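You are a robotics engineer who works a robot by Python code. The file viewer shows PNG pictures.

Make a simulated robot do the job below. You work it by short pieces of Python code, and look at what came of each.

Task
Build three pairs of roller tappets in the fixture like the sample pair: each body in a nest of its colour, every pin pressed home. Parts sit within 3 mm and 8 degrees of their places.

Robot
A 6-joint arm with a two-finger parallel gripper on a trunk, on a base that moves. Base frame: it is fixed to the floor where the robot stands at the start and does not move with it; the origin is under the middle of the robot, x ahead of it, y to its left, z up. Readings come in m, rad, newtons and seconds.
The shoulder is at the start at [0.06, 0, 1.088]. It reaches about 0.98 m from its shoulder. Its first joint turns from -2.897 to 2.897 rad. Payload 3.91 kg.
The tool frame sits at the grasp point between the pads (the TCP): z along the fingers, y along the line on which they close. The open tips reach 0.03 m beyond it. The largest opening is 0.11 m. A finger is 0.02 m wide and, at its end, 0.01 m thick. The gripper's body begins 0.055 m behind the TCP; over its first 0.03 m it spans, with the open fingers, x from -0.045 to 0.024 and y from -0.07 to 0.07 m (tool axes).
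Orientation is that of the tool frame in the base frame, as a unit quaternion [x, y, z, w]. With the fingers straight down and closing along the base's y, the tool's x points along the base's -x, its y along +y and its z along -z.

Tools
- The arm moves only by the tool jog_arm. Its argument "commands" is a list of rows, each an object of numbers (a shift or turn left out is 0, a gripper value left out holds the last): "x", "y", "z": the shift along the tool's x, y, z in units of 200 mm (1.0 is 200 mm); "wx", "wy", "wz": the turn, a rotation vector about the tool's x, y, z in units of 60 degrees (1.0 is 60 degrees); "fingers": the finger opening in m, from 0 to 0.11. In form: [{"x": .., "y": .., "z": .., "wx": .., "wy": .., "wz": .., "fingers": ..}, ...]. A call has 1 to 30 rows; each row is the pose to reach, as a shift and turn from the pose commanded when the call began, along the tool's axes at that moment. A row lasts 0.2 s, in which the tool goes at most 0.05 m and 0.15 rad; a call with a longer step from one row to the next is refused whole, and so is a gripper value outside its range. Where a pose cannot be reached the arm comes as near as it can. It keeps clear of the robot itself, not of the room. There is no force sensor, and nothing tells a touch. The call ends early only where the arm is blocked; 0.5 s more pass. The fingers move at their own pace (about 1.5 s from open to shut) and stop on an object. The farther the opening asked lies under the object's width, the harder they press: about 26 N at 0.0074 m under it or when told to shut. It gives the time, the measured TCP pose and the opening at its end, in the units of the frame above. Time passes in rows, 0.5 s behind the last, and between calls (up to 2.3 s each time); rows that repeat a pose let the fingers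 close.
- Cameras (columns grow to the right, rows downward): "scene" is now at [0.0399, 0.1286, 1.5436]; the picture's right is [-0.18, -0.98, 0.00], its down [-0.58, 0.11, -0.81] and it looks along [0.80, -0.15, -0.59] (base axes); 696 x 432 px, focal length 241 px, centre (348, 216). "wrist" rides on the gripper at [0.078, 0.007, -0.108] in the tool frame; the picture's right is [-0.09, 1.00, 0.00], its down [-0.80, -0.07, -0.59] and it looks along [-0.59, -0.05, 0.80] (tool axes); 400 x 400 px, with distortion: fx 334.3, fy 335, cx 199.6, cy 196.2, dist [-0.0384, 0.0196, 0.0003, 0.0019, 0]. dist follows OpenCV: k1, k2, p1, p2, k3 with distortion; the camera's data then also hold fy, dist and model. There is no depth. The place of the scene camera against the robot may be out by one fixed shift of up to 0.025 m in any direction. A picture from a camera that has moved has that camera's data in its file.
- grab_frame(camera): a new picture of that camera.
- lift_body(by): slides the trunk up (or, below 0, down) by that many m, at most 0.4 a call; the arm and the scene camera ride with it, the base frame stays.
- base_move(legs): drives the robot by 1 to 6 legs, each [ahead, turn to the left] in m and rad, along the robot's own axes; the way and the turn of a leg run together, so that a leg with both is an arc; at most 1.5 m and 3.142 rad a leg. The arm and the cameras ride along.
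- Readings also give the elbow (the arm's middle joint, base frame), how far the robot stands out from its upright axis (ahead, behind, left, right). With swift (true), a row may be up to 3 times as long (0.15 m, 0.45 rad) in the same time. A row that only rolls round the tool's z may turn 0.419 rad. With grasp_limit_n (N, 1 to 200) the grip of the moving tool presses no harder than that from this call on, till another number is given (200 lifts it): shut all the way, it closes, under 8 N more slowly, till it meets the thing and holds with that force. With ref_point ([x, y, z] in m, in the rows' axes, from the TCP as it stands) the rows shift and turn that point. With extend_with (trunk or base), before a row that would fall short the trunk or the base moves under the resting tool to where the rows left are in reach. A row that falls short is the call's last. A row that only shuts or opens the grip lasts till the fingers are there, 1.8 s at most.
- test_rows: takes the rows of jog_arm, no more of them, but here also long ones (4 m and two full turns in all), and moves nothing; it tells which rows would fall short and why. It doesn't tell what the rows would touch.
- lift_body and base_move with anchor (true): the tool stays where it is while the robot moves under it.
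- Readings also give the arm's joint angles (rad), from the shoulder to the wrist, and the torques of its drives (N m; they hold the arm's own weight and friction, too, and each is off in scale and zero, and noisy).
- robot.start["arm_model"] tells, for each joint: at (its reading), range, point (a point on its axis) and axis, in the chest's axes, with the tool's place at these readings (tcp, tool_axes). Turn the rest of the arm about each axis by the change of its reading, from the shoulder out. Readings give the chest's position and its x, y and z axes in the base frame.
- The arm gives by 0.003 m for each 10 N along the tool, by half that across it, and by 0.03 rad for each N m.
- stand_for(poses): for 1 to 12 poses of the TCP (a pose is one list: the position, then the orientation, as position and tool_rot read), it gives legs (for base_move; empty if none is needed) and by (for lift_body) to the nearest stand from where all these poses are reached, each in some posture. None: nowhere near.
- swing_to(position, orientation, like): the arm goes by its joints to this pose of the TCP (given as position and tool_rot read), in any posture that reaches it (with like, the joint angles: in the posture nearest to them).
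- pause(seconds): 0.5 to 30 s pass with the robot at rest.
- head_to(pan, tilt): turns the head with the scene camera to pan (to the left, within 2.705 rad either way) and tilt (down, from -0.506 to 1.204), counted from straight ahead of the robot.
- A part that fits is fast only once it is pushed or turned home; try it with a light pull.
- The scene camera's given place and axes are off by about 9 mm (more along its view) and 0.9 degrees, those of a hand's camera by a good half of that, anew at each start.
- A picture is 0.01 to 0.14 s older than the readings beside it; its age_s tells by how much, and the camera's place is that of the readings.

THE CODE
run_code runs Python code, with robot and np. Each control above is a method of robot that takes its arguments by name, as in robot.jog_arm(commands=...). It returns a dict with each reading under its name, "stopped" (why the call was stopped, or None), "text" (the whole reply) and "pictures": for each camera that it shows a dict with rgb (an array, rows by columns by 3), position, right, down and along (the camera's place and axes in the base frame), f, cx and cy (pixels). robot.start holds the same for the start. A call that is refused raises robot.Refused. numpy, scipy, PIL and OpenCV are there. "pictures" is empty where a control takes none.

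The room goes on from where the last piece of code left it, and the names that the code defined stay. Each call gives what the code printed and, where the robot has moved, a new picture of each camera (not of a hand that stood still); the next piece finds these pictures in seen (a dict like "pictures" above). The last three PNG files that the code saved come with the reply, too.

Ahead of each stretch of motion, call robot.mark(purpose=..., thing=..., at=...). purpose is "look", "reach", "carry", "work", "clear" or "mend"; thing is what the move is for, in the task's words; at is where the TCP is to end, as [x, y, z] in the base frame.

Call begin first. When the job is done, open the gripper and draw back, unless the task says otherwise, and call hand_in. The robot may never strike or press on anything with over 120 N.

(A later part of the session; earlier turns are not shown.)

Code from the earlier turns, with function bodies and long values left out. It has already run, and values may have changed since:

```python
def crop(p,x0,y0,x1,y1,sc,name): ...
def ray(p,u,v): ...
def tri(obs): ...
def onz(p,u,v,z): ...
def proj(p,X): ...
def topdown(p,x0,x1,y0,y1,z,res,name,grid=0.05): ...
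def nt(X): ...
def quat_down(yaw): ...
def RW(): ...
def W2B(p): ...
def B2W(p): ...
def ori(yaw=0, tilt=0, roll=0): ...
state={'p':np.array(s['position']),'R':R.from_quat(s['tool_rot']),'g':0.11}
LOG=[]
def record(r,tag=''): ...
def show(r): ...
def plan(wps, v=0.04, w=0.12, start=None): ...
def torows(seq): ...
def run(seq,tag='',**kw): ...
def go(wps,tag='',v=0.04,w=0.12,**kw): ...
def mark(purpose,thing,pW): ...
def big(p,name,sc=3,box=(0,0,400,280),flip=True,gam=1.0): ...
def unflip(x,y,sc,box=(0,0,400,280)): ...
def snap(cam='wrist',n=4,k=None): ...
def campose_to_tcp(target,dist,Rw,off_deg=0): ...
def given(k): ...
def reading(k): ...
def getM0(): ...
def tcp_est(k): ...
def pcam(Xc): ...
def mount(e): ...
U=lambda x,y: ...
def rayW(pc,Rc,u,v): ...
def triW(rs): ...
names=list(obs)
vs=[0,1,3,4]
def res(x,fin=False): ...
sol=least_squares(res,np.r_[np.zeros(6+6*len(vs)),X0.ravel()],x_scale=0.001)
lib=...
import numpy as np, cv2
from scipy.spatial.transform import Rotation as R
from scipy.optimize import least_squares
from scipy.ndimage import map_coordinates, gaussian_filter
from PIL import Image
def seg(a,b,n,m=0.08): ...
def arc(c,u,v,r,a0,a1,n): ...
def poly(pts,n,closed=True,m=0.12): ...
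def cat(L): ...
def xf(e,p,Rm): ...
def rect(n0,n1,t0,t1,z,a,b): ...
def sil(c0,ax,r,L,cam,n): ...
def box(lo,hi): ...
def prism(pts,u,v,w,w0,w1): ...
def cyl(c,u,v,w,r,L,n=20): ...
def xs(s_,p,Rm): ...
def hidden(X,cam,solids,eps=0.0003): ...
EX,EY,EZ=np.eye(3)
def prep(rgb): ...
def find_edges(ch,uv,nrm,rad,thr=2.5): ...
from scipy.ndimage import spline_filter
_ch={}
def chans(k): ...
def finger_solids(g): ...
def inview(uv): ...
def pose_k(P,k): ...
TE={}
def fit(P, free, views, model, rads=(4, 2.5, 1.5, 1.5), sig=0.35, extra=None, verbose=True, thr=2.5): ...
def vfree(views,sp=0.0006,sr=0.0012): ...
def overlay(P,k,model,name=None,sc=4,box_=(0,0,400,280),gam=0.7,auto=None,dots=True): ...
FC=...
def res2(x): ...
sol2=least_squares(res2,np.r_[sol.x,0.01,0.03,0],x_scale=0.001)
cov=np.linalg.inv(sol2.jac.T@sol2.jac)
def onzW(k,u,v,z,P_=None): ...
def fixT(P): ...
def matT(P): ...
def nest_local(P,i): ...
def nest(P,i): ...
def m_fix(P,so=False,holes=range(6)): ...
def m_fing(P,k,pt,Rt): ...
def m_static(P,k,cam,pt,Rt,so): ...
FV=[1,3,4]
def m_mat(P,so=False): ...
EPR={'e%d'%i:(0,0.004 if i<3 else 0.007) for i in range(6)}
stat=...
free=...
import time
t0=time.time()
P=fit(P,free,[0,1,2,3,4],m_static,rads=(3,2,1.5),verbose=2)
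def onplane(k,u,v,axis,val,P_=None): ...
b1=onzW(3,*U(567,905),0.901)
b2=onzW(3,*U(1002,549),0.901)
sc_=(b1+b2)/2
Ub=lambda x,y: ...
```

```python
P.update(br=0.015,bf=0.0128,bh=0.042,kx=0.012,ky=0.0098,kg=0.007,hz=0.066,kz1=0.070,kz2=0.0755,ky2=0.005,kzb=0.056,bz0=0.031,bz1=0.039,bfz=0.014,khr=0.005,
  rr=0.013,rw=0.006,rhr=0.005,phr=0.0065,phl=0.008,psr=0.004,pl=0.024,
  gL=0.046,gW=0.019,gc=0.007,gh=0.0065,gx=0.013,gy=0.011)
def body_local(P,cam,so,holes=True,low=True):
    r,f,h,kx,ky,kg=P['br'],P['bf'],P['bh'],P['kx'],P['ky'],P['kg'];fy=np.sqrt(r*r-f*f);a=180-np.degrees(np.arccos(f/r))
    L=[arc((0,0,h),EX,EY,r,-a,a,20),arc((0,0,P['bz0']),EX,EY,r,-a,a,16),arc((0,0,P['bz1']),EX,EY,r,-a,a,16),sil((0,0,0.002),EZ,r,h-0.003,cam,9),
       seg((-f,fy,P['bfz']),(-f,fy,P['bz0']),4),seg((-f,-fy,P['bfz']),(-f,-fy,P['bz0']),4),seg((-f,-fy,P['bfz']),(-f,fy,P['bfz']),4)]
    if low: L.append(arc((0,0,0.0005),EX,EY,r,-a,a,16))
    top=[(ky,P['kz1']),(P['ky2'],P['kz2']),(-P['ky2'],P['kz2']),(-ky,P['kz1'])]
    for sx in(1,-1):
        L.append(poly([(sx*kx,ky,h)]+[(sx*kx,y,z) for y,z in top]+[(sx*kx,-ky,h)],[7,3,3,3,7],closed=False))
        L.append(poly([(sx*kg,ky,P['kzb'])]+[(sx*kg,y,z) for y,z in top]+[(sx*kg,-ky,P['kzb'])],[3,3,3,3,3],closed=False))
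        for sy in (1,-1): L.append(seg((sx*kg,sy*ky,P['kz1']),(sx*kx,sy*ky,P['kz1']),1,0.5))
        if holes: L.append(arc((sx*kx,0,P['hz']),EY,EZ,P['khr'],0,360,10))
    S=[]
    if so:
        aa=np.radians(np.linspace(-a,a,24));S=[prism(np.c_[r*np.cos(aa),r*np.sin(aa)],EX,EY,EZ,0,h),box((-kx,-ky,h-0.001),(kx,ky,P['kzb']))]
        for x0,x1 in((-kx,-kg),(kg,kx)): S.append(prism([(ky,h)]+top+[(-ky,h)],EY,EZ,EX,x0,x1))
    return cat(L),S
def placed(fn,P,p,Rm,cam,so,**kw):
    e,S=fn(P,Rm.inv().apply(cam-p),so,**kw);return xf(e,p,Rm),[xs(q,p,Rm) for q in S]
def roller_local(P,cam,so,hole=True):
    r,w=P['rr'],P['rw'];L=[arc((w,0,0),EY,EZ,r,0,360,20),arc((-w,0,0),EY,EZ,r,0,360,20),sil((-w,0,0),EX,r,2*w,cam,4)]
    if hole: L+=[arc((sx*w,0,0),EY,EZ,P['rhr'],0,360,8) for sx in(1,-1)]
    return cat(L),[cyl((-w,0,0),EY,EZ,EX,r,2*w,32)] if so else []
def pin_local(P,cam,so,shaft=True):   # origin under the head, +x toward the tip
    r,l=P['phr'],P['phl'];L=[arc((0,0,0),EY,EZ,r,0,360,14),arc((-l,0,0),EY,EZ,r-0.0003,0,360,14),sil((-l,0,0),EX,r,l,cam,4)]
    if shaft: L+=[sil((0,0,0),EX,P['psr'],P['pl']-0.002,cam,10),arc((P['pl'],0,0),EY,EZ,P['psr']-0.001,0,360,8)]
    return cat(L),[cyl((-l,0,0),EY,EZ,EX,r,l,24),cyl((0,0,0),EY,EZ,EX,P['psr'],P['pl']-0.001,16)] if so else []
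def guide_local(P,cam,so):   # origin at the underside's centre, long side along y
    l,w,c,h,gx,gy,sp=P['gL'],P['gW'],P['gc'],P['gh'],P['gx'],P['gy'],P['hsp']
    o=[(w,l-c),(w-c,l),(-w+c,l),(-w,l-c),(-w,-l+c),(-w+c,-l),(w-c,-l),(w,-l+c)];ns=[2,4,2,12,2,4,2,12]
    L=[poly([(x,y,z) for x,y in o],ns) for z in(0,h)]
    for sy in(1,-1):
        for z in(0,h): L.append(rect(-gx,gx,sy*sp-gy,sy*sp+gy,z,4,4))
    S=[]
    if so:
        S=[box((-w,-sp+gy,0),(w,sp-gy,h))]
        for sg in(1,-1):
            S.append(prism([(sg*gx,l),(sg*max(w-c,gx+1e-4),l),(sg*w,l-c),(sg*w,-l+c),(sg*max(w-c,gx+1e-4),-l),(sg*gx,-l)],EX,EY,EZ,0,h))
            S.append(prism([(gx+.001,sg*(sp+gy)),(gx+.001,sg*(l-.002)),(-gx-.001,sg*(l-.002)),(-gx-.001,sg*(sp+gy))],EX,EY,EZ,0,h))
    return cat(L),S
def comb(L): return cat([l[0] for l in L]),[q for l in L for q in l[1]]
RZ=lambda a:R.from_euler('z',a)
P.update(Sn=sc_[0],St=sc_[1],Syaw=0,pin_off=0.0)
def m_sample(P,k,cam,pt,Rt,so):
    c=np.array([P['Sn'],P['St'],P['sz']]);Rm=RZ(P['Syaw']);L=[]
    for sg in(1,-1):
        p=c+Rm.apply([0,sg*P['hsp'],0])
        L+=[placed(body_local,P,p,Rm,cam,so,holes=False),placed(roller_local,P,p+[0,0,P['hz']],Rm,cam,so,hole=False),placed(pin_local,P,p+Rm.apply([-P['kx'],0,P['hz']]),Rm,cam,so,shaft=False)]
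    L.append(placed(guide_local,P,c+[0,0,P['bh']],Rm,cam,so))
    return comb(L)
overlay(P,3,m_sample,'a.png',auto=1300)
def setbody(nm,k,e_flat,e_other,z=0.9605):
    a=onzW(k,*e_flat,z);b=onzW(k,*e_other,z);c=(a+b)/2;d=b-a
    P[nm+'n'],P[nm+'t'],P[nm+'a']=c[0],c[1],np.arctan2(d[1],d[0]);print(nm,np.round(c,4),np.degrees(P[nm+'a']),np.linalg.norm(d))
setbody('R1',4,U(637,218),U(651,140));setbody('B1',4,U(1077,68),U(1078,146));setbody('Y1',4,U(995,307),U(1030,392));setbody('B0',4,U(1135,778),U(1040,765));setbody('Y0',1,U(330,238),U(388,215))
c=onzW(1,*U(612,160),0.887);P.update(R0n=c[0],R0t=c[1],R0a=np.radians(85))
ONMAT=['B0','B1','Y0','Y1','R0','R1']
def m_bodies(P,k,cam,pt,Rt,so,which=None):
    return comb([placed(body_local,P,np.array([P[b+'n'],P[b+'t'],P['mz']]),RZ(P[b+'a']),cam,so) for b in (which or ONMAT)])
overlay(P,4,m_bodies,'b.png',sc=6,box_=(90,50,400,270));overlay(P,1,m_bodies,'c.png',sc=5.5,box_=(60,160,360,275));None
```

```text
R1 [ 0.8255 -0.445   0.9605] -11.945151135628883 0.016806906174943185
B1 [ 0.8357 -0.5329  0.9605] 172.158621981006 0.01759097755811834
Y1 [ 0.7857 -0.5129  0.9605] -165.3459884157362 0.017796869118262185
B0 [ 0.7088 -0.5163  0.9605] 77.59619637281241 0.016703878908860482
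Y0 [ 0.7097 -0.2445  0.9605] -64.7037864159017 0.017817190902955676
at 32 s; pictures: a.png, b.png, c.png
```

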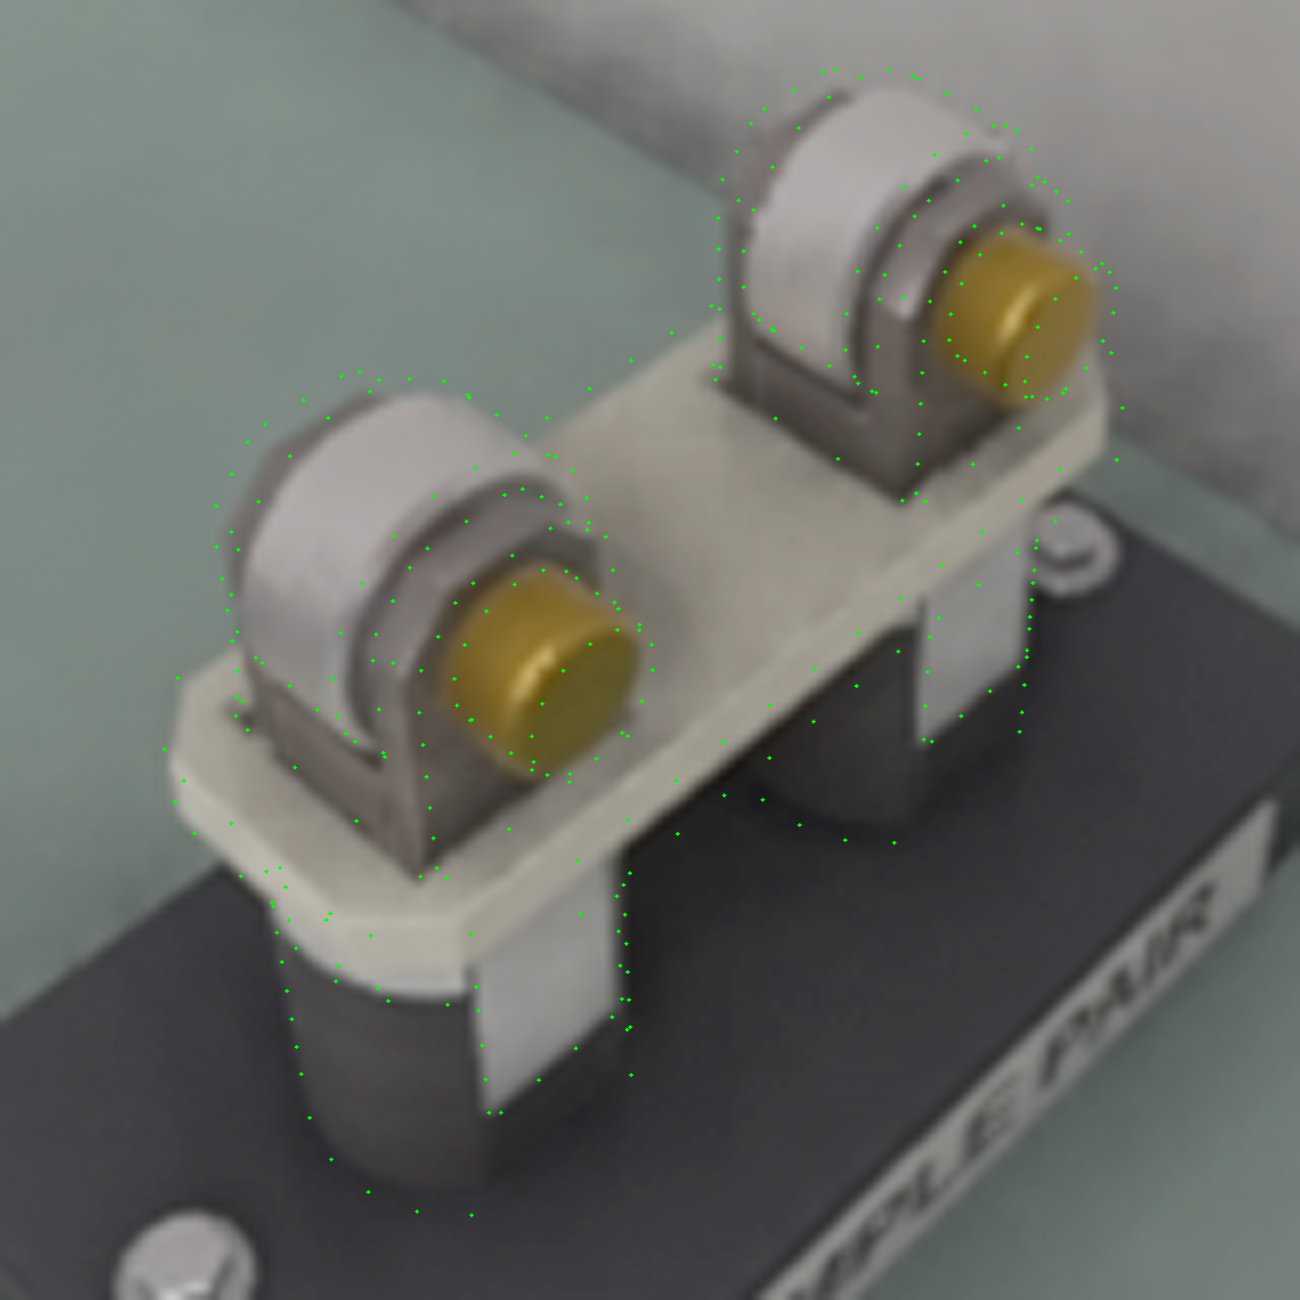

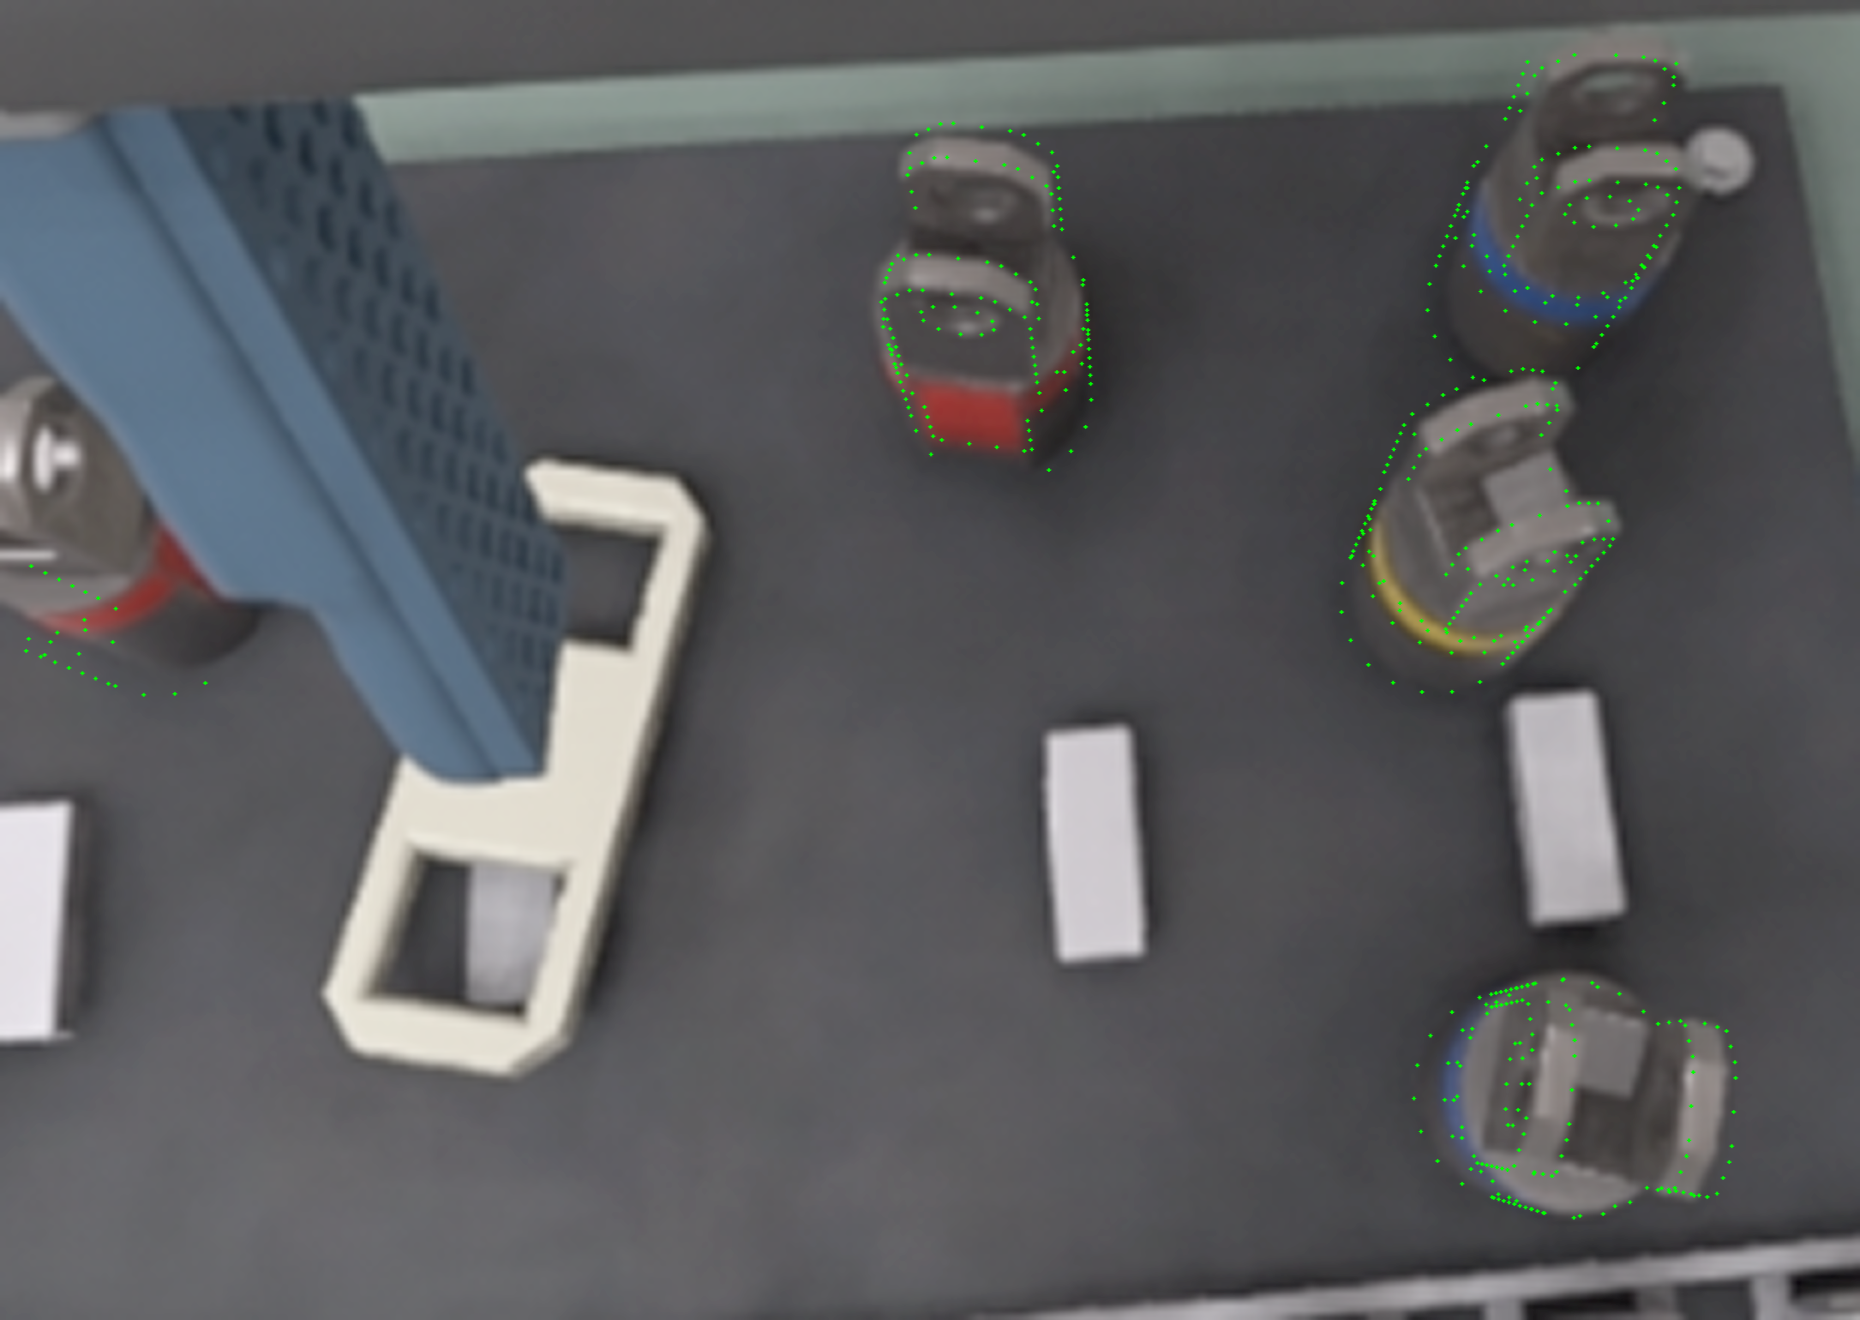

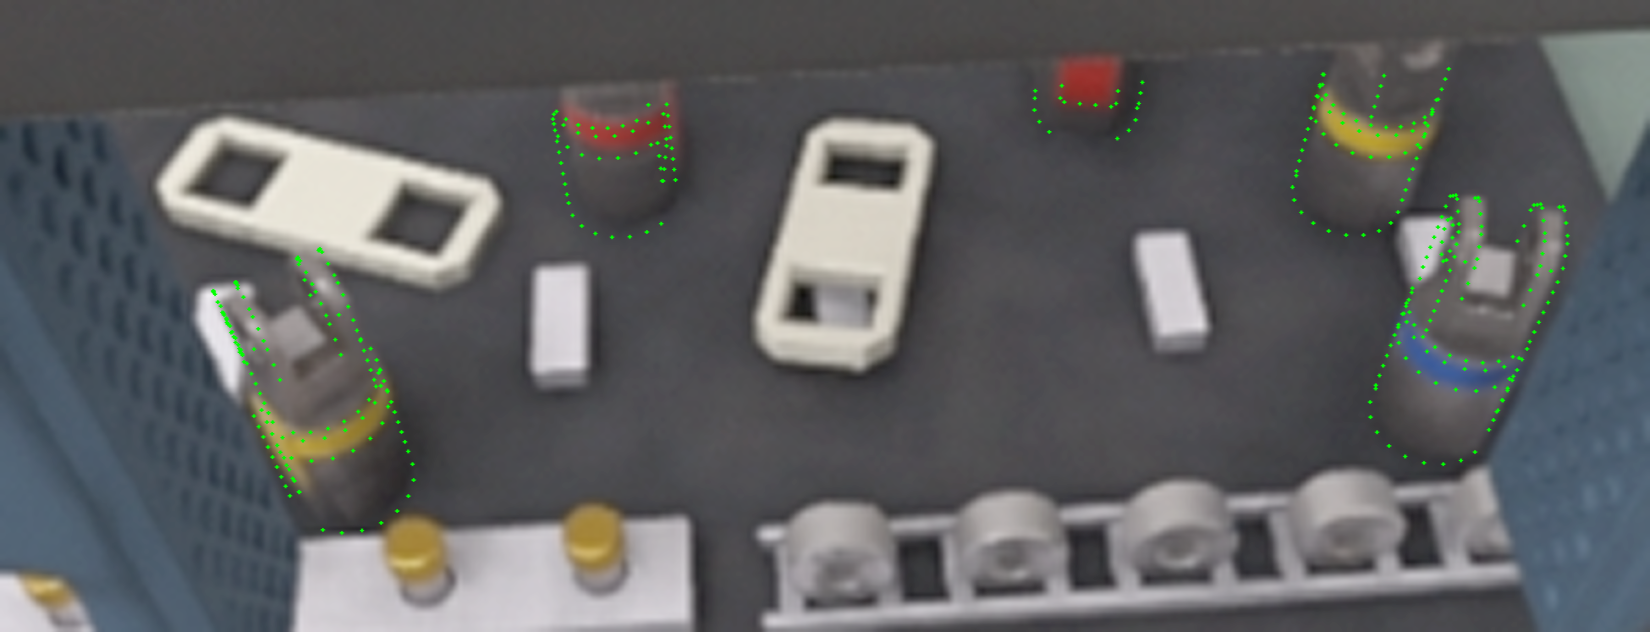

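```python
P.update(kx=0.0112,ky=0.0095,kg=0.0065,rr=0.012,rw=0.0055,br=0.0146,kz2=0.075,bh=0.0425,gW=0.0185,gL=0.0455,R0n=P['R0n']+0.006,R0t=P['R0t']-0.002,B1t=P['B1t']-0.002,B1n=P['B1n']+0.001,St=P['St']+0.0005)
_bl=body_local
def body_local(P,cam,so,holes=True,low=False): return _bl(P,cam,so,holes,low)
def m_all(P,k,cam,pt,Rt,so):
    if k==3: return m_sample(P,k,cam,pt,Rt,so)
    return m_bodies(P,k,cam,pt,Rt,so)
posef=lambda b,s_=0.004:{b+'n':(None,s_),b+'t':(None,s_),b+'a':(None,0.15)}
free={'Sn':(None,.003),'St':(None,.003),'Syaw':(0,0.01)}
for b in ONMAT: free.update(posef(b))
P=fit(P,free,[1,2,3,4],m_all,rads=(4,2.5))
for n in ['br','bf','bh','kx','ky','kg','hz','kz1','kz2','ky2','bz0','bz1','bfz','khr','rr','rw','phr','phl','gL','gW','gc','gh']: free[n]=(None,0.0015)
free['sz']=(None,0.001);free['mz']=(None,0.001)
P=fit(P,free,[1,2,3,4],m_all,rads=(2.5,1.5,1.2))
overlay(P,3,m_sample,'a.png',auto=1300);overlay(P,4,m_bodies,'b.png',sc=6,box_=(90,50,400,270));None
```

```text
edges,med px {1: (368, 0.44), 2: (373, 0.49), 3: (336, 0.61), 4: (546, 0.44)}
Sn=579.74(0.06)  St=-635.47(0.07)  Syaw=3.87(1.82)  B0n=709.02(0.06)  B0t=-516.48(0.06)  B0a=1249.88(7.19)  B1n=835.42(0.11)  B1t=-535.49(0.12)  B1a=3087.98(12.16)  Y0n=710.02(0.19)  Y0t=-244.23(0.11)  Y0a=-1051.66(14.31)  Y1n=785.59(0.09)  Y1t=-514.26(0.10)  Y1a=-2936.87(10.95)  R0n=803.23(0.15)  R0t=-314.10(0.16)  R0a=1450.53(36.32)  R1n=825.05(0.10)  R1t=-444.42(0.08)  R1a=-198.83(9.77)
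edges,med px {1: (365, 0.29), 2: (356, 0.25), 3: (308, 0.23), 4: (538, 0.24)}
Sn=581.15(0.21)  St=-637.24(0.19)  Syaw=-2.15(1.63)  B0n=709.37(0.06)  B0t=-516.97(0.06)  B0a=1262.10(7.03)  B1n=836.28(0.12)  B1t=-536.14(0.11)  B1a=3101.78(11.26)  Y0n=711.11(0.18)  Y0t=-244.40(0.10)  Y0a=-907.11(10.32)  Y1n=786.27(0.09)  Y1t=-514.82(0.09)  Y1a=-2919.16(9.03)  R0n=803.81(0.16)  R0t=-314.13(0.16)  R0a=1426.61(27.15)  R1n=825.94(0.11)  R1t=-444.00(0.07)  R1a=-200.92(8.82)  br=15.17(0.04)  bf=12.91(0.07)  bh=40.69(0.47)  kx=10.72(0.04)  ky=9.84(0.06)  kg=6.39(0.05)  hz=64.34(0.46)  kz1=68.41(0.47)  kz2=73.92(0.46)  ky2=4.87(0.20)  bz0=31.46(0.48)  bz1=40.44(0.49)  bfz=13.72(0.53)  khr=6.46(0.22)  rr=12.40(0.10)  rw=6.11(0.11)  phr=6.71(0.09)  phl=7.98(0.15)  gL=45.69(0.20)  gW=16.57(0.13)  gc=5.34(0.33)  gh=8.21(0.24)  sz=896.02(0.51)  mz=884.03(0.46)
at 32 s; pictures: a.png, b.png
```

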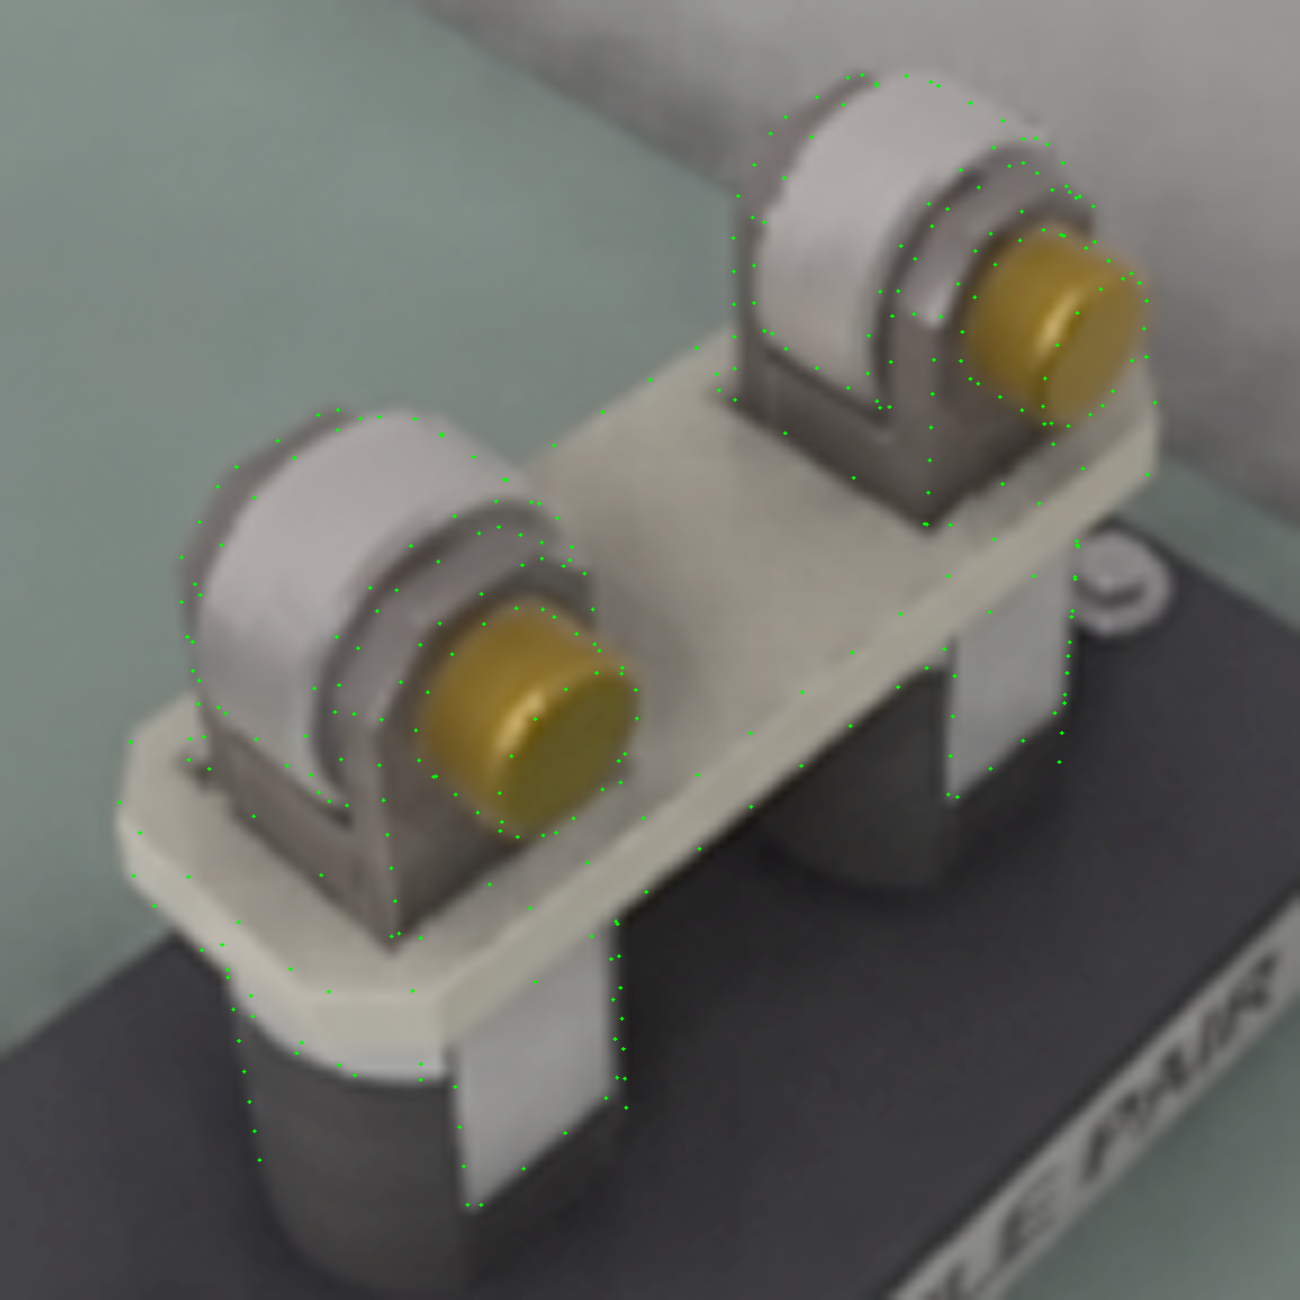

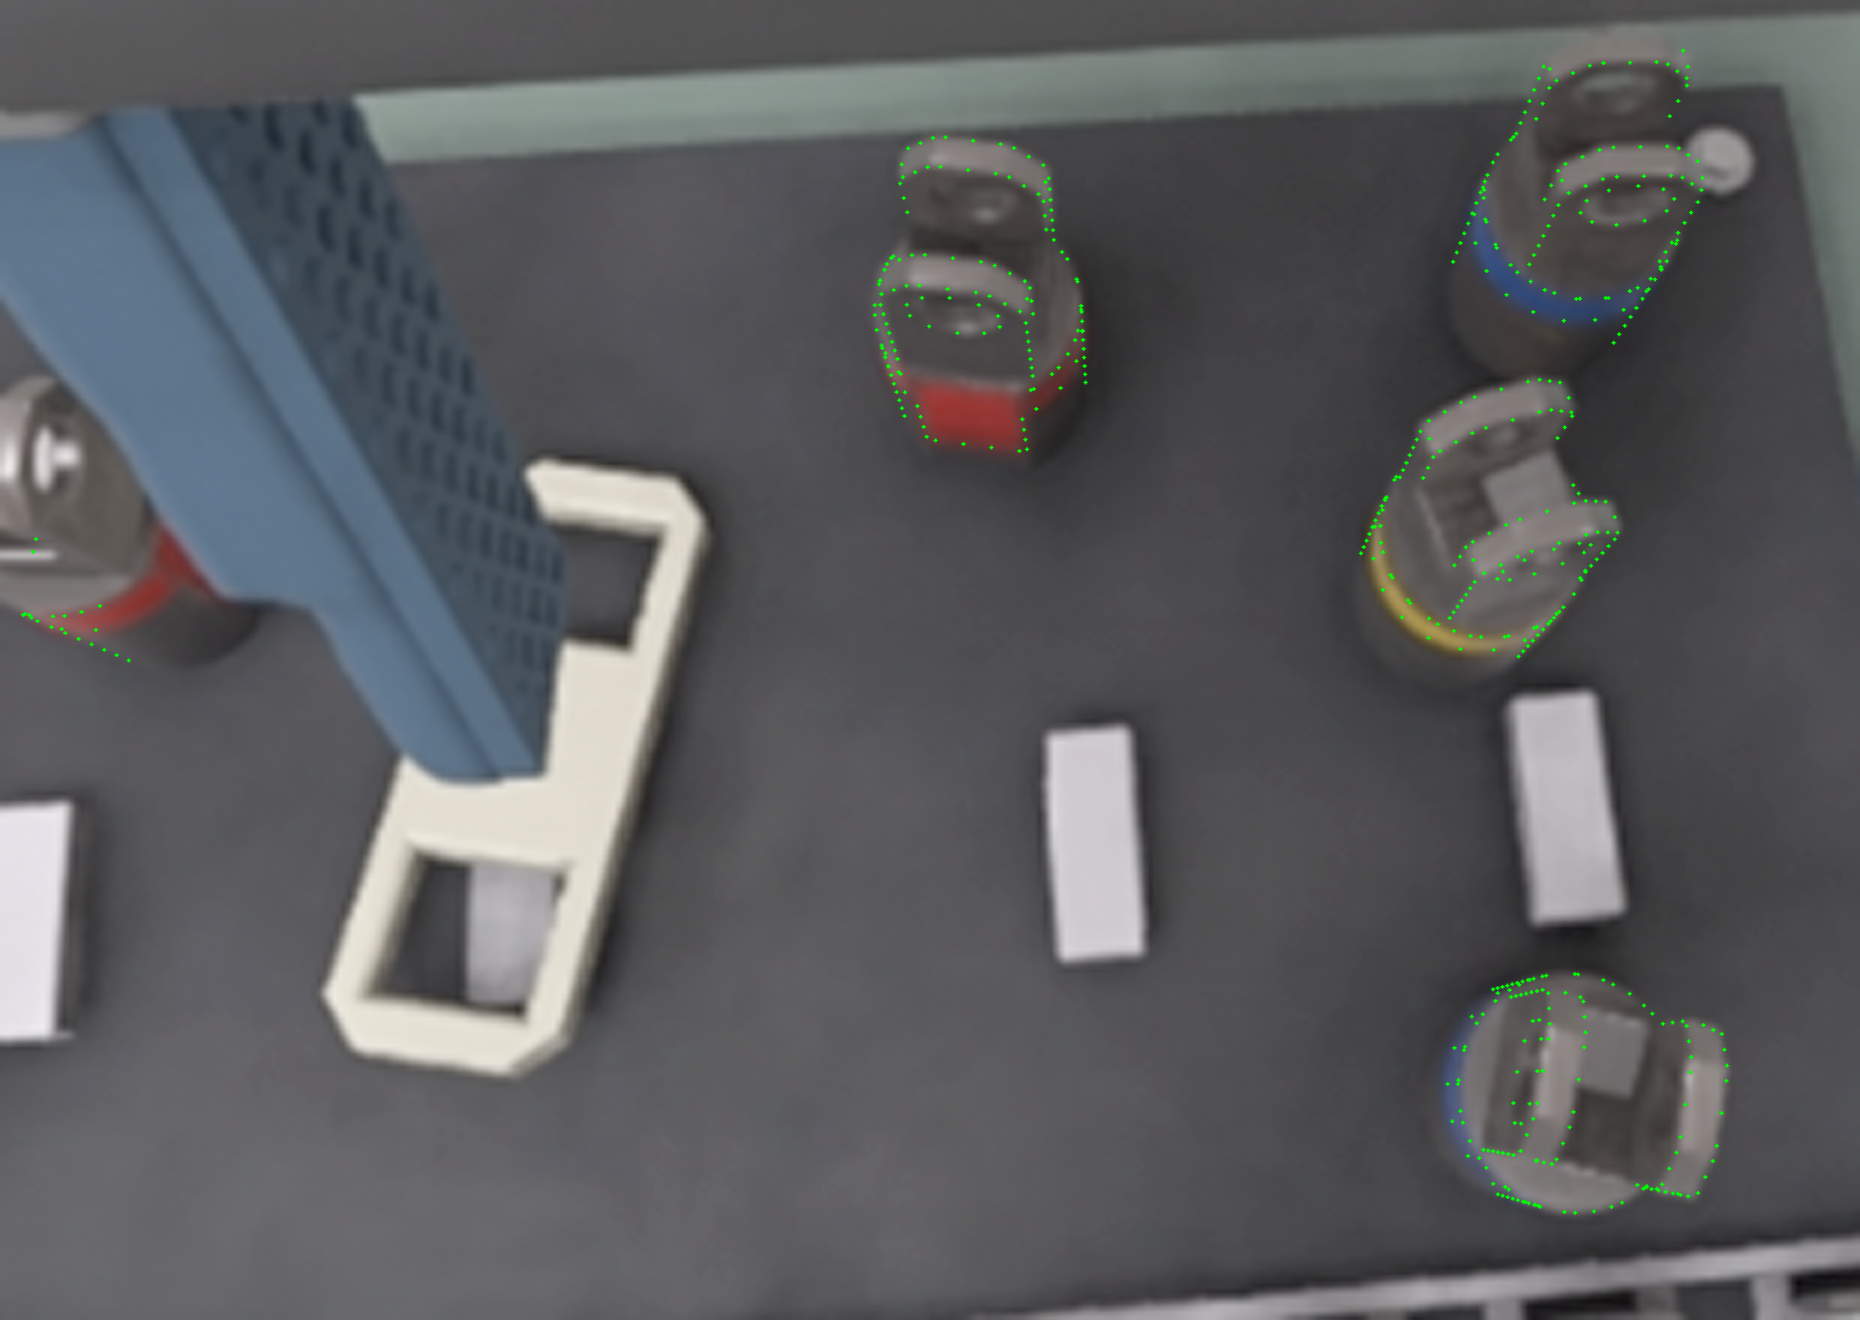

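```python
def cur(): return B2W(state['p']),RW().inv()*state['R']
def path(wps,v=0.04,w=0.13,blend=0.03,ease=True):
    # smooth path through wps=(pW,RW,g[,v]); corners rounded by up to blend
    p0,R0=cur();pts=[(p0,R0,state['g'],v)]
    for wp in wps: pts.append((np.array(wp[0],float),wp[1],wp[2] if len(wp)>2 and wp[2] is not None else pts[-1][2],wp[3] if len(wp)>3 else v))
    def lerp(a,b,f): return (a[0]+(b[0]-a[0])*f,R.from_rotvec((b[1]*a[1].inv()).as_rotvec()*f)*a[1],b[2],b[3])
    dense=[pts[0]];last=pts[0]
    for i in range(1,len(pts)):
        a,b=pts[i-1],pts[i]
        if i<len(pts)-1 and blend>0:
            c=pts[i+1];l1=np.linalg.norm(b[0]-a[0])+1e-9;l2=np.linalg.norm(c[0]-b[0])+1e-9;rb=min(blend,0.45*l1,0.45*l2)
            A=lerp(a,b,1-rb/l1);C=lerp(b,c,rb/l2)
            dense+=[lerp(last,A,f) for f in np.linspace(0,1,41)[1:]]
            for f in np.linspace(0,1,17)[1:]:
                q=lerp(lerp(A,b,f),lerp(b,C,f),f);dense.append((q[0],q[1],b[2] if f<.5 else c[2],b[3]+(c[3]-b[3])*f))
            last=C
        else:
            dense+=[lerp(last,b,f) for f in np.linspace(0,1,41)[1:]];last=b
    cs=[0]
    for a,b in zip(dense,dense[1:]): cs.append(cs[-1]+max(np.linalg.norm(b[0]-a[0])/b[3],(b[1]*a[1].inv()).magnitude()/w,1e-9))
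    cs=np.array(cs);Lc=cs[-1]
    if ease and Lc>1.5:
        n=int(np.ceil(Lc+1.0));wts=np.ones(n);wts[0]=0.55;wts[-1]=0.45
    else: n=int(max(1,np.ceil(Lc)));wts=np.ones(n)
    out=[]
    for c in np.cumsum(wts)/wts.sum()*Lc:
        j=int(np.clip(np.searchsorted(cs,c),1,len(cs)-1));q=lerp(dense[j-1],dense[j],np.clip((c-cs[j-1])/(cs[j]-cs[j-1]),0,1));out.append((W2B(q[0]),RW()*q[1],q[2]))
    return out
def move(wps,tag='',v=0.04,w=0.13,blend=0.03,hold=0,**kw):
    sq=path(wps,v,w,blend);return run(sq+[sq[-1]]*hold,tag,**kw)
def grip(g,tag='grip',**kw): return run([(state['p'],state['R'],g)],tag,**kw)
def look(n=4):
    k=len(LOG)-1;snap('wrist',n);TE[k]=tcp_est(k);return k
def cmdW(k): return B2W(LOG[k]['cmd_p']),RW().inv()*LOG[k]['cmd_R']
def report(k):
    pt,Rt,_,_=pose_k(P,k);pc_,Rc_=cmdW(k)
    print('view',k,'actual-cmd mm',np.round((pt-pc_)*1000,2),'deg',np.round((Rt*Rc_.inv()).as_rotvec(degrees=True),2),'| d',np.round([P.get('d%d_%d'%(k,i),0)*1000 for i in range(6)],1))
GZ=0.076
b='B0';rel=-90
pg=np.array([P[b+'n'],P[b+'t'],P['mz']+GZ]);Rg=ori(np.degrees(P[b+'a'])+rel)
mark('reach','blue body',pg)
r=move([(pg+[0,0,0.045],Rg,0.045)],'pre '+b)
k=look();overlay(P,k,m_bodies,'a.png');None
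```

```text
# 5 t 33.3 W [ 0.7074 -0.5169  1.0054] err mm [-2.   0.1  0.4] rot err deg [ 0.04  0.47 -0.06] grip 0.0455 q [0.361, 0.569, 0.0, 1.655, -0.002, 0.927, -0.051] chest z 1.0892 stopped None
at 33 s; pictures: scene, wrist, a.png
```

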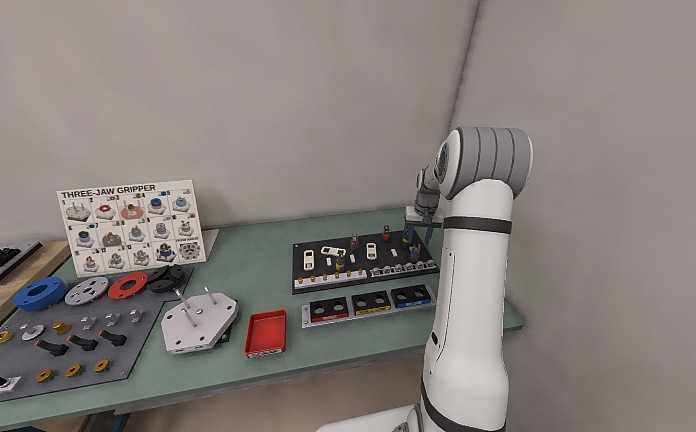

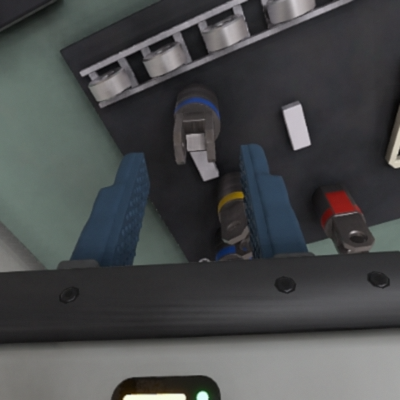

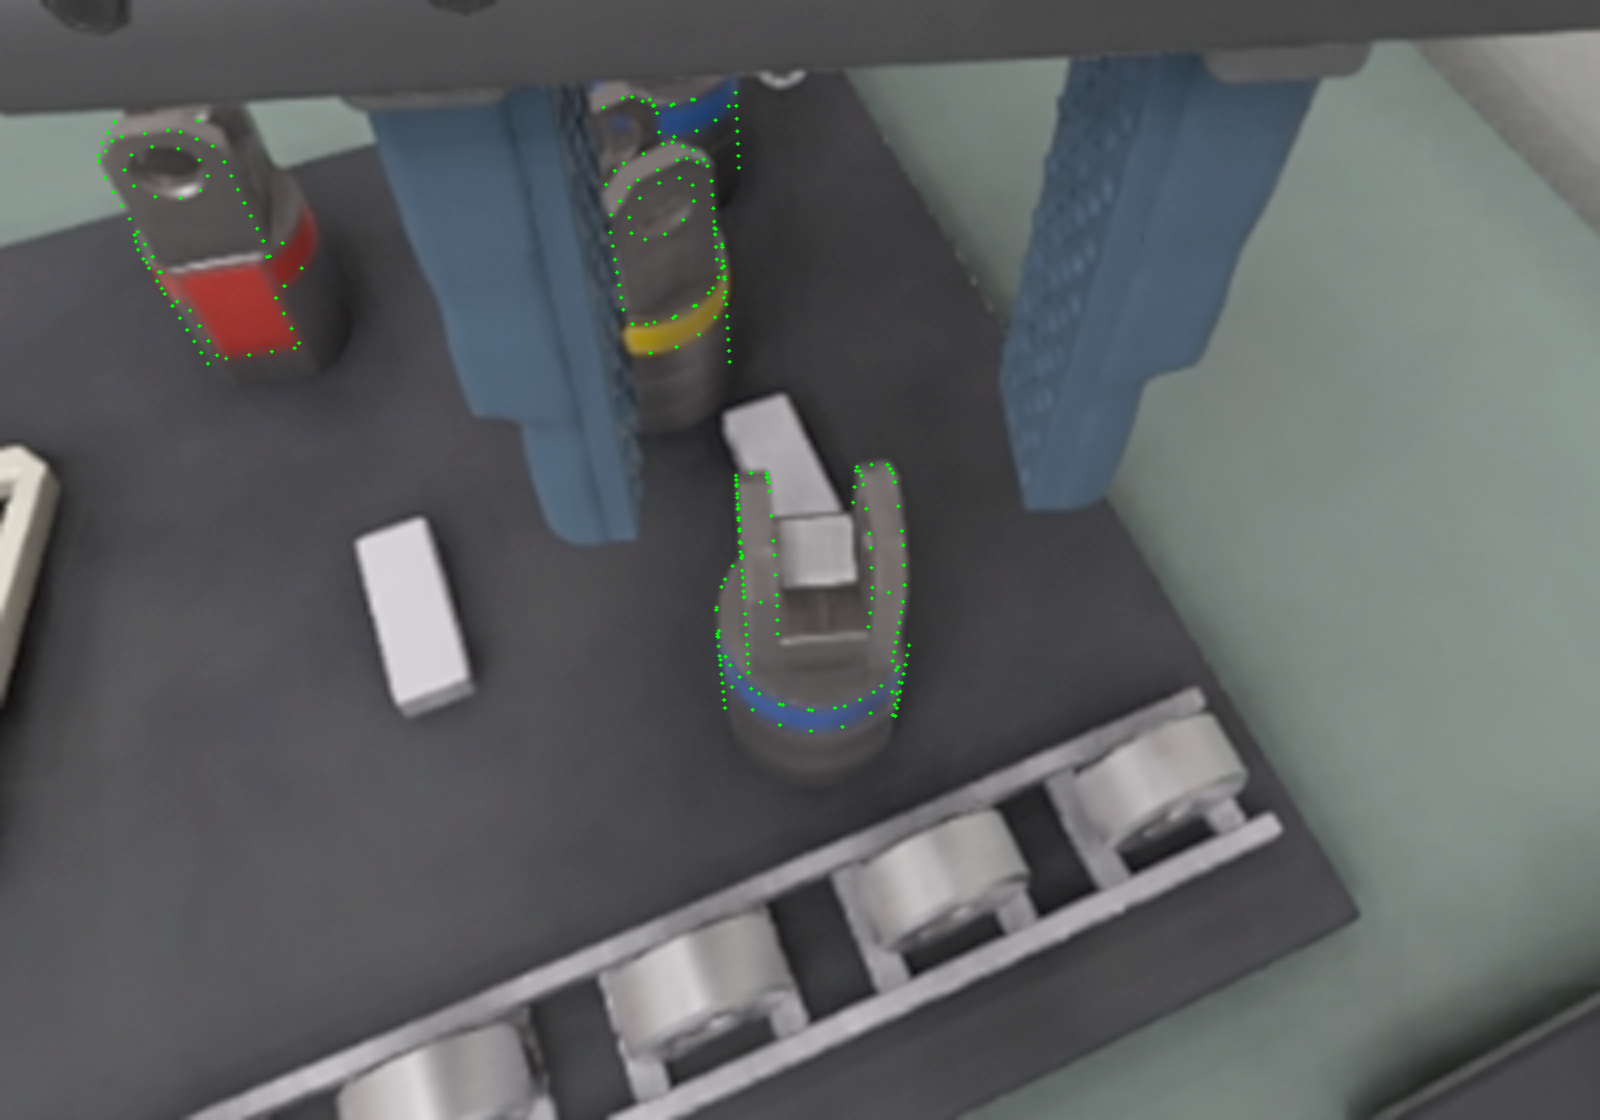

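```python
P.update(rn0=0.0165,rn1=0.0435,rrw=0.0035,rt0=0.006,rt1=0.2425,rz=0.890)
def m_rails(P,so=False):
    L=[seg((P['rn1'],P['rt0'],P['rz']),(P['rn1'],P['rt1'],P['rz']),18),seg((P['rn0']+P['rrw'],P['rt0'],P['rz']),(P['rn0']+P['rrw'],P['rt1'],P['rz']),18)]
    for n0 in(P['rn0'],P['rn1']-P['rrw']):
        for t_ in(P['rt0'],P['rt1']): L.append(seg((n0,t_,P['rz']),(n0+P['rrw'],t_,P['rz']),1,0.5))
    return xf(cat(L),*matT(P)),[]
PRESENT={k:list(ONMAT) for k in range(6)}
def m_scene(P,k,cam,pt,Rt,so):
    L=[m_mat(P,so)]
    if k in(0,1,2): L.append(m_fix(P,so))
    if k in FV: L.append((m_fing(P,k,pt,Rt),[]))
    if k!=0 and k!=3: L.append(m_bodies(P,k,cam,pt,Rt,so,PRESENT[k]))
    return comb(L)
FV=[1,3,4,5]
free={**EPR,**{n:(None,0.002) for n in ['fn','ft','fz','fpitch','hsp','plz','mn','mt','mz','md','wn0','wn1','wt','wp','wp2','wz','prz','prt0','br','bf','bh','kx','ky','kg','kz1','kz2','bz0','bz1','hz','khr']},'myaw':(0,0.02),'fyaw':(0,0.02),'fw':(0.01,0.001),'fzt':(0.03,0.0003),'fgo':(0,0.0002),**vfree([0,1,4,5])}
for b_ in ONMAT: free.update(posef(b_))
t0=time.time();P=fit(P,free,[0,1,4,5],m_scene,rads=(2.5,1.5));print(time.time()-t0)
for k_ in(1,4,5): report(k_)
```

```text
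edges,med px {0: (77, 0.2), 1: (676, 0.15), 4: (629, 0.21), 5: (331, 0.2)}
e0=5.18(1.02)  e1=5.01(0.22)  e2=-4.22(0.53)  e3=5.20(1.22)  e4=8.24(1.37)  e5=-2.42(1.73)  fn=550.87(0.95)  ft=-311.56(0.42)  fz=917.82(0.68)  fpitch=125.26(0.16)  hsp=28.03(0.09)  plz=895.22(0.70)  mn=640.67(1.00)  mt=-587.13(0.55)  mz=884.31(0.78)  md=234.92(0.61)  wn0=92.56(0.41)  wn1=126.70(0.44)  wt=59.05(0.28)  wp=72.72(0.25)  wp2=160.12(0.35)  wz=893.67(0.77)  prz=897.17(0.88)  prt0=259.83(0.60)  br=15.20(0.05)  bf=13.02(0.09)  bh=40.32(0.37)  kx=10.84(0.05)  ky=9.89(0.06)  kg=6.37(0.05)  kz1=68.50(0.39)  kz2=73.81(0.37)  bz0=31.17(0.37)  bz1=40.31(0.38)  hz=64.41(0.39)  khr=6.15(0.13)  myaw=-1.12(2.08)  fyaw=-1.15(1.88)  fw=10.00(1.00)  fzt=30.02(0.29)  fgo=0.17(0.16)  B0n=709.21(0.91)  B0t=-516.77(0.41)  B0a=1267.27(5.21)  B1n=836.21(0.98)  B1t=-536.09(0.55)  B1a=3103.20(11.19)  Y0n=710.92(0.96)  Y0t=-243.73(0.55)  Y0a=-904.33(15.22)  Y1n=786.04(0.94)  Y1t=-514.61(0.47)  Y1a=-2914.74(7.59)  R0n=803.82(0.94)  R0t=-313.47(0.56)  R0a=1422.82(28.39)  R1n=825.87(0.94)  R1t=-443.80(0.49)  R1a=-199.50(7.48)
46.416770458221436
view 1 actual-cmd mm [-2.15 -0.83  0.48] deg [-0.13  0.28  0.1 ] | d [ 0.1 -0.4 -0.3 -0.5  0.7 -0.3]
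view 4 actual-cmd mm [-0.39  0.25 -0.77] deg [-0.14  0.19 -0.1 ] | d [ 0.2 -0.1  0.2  0.1 -1.1 -0. ]
view 5 actual-cmd mm [-1.27  0.44  0.31] deg [ 0.05  0.48 -0.04] | d [-0.1  0.3  0.1  0.6  0.2  0. ]
at 33 s; pictures: none, as the robot has not moved
```

```python
def m_f(P,k,cam,pt,Rt,so): return m_fing(P,k,pt,Rt),[]
print({n:P[n] for n in ('fw','fzt','fxo','ftap','fgo')})
overlay(P,5,m_f,'a.png',sc=8,box_=(100,130,300,270))
overlay(P,4,m_f,'b.png',sc=4);None
```

```text
{'fw': np.float64(0.009999870048480516), 'fzt': np.float64(0.03001715090898076), 'fxo': np.float64(2.1767171380455458e-05), 'ftap': np.float64(-0.0001766581925211319), 'fgo': np.float64(0.00016787242680458078)}
at 33 s; pictures: a.png, b.png
```

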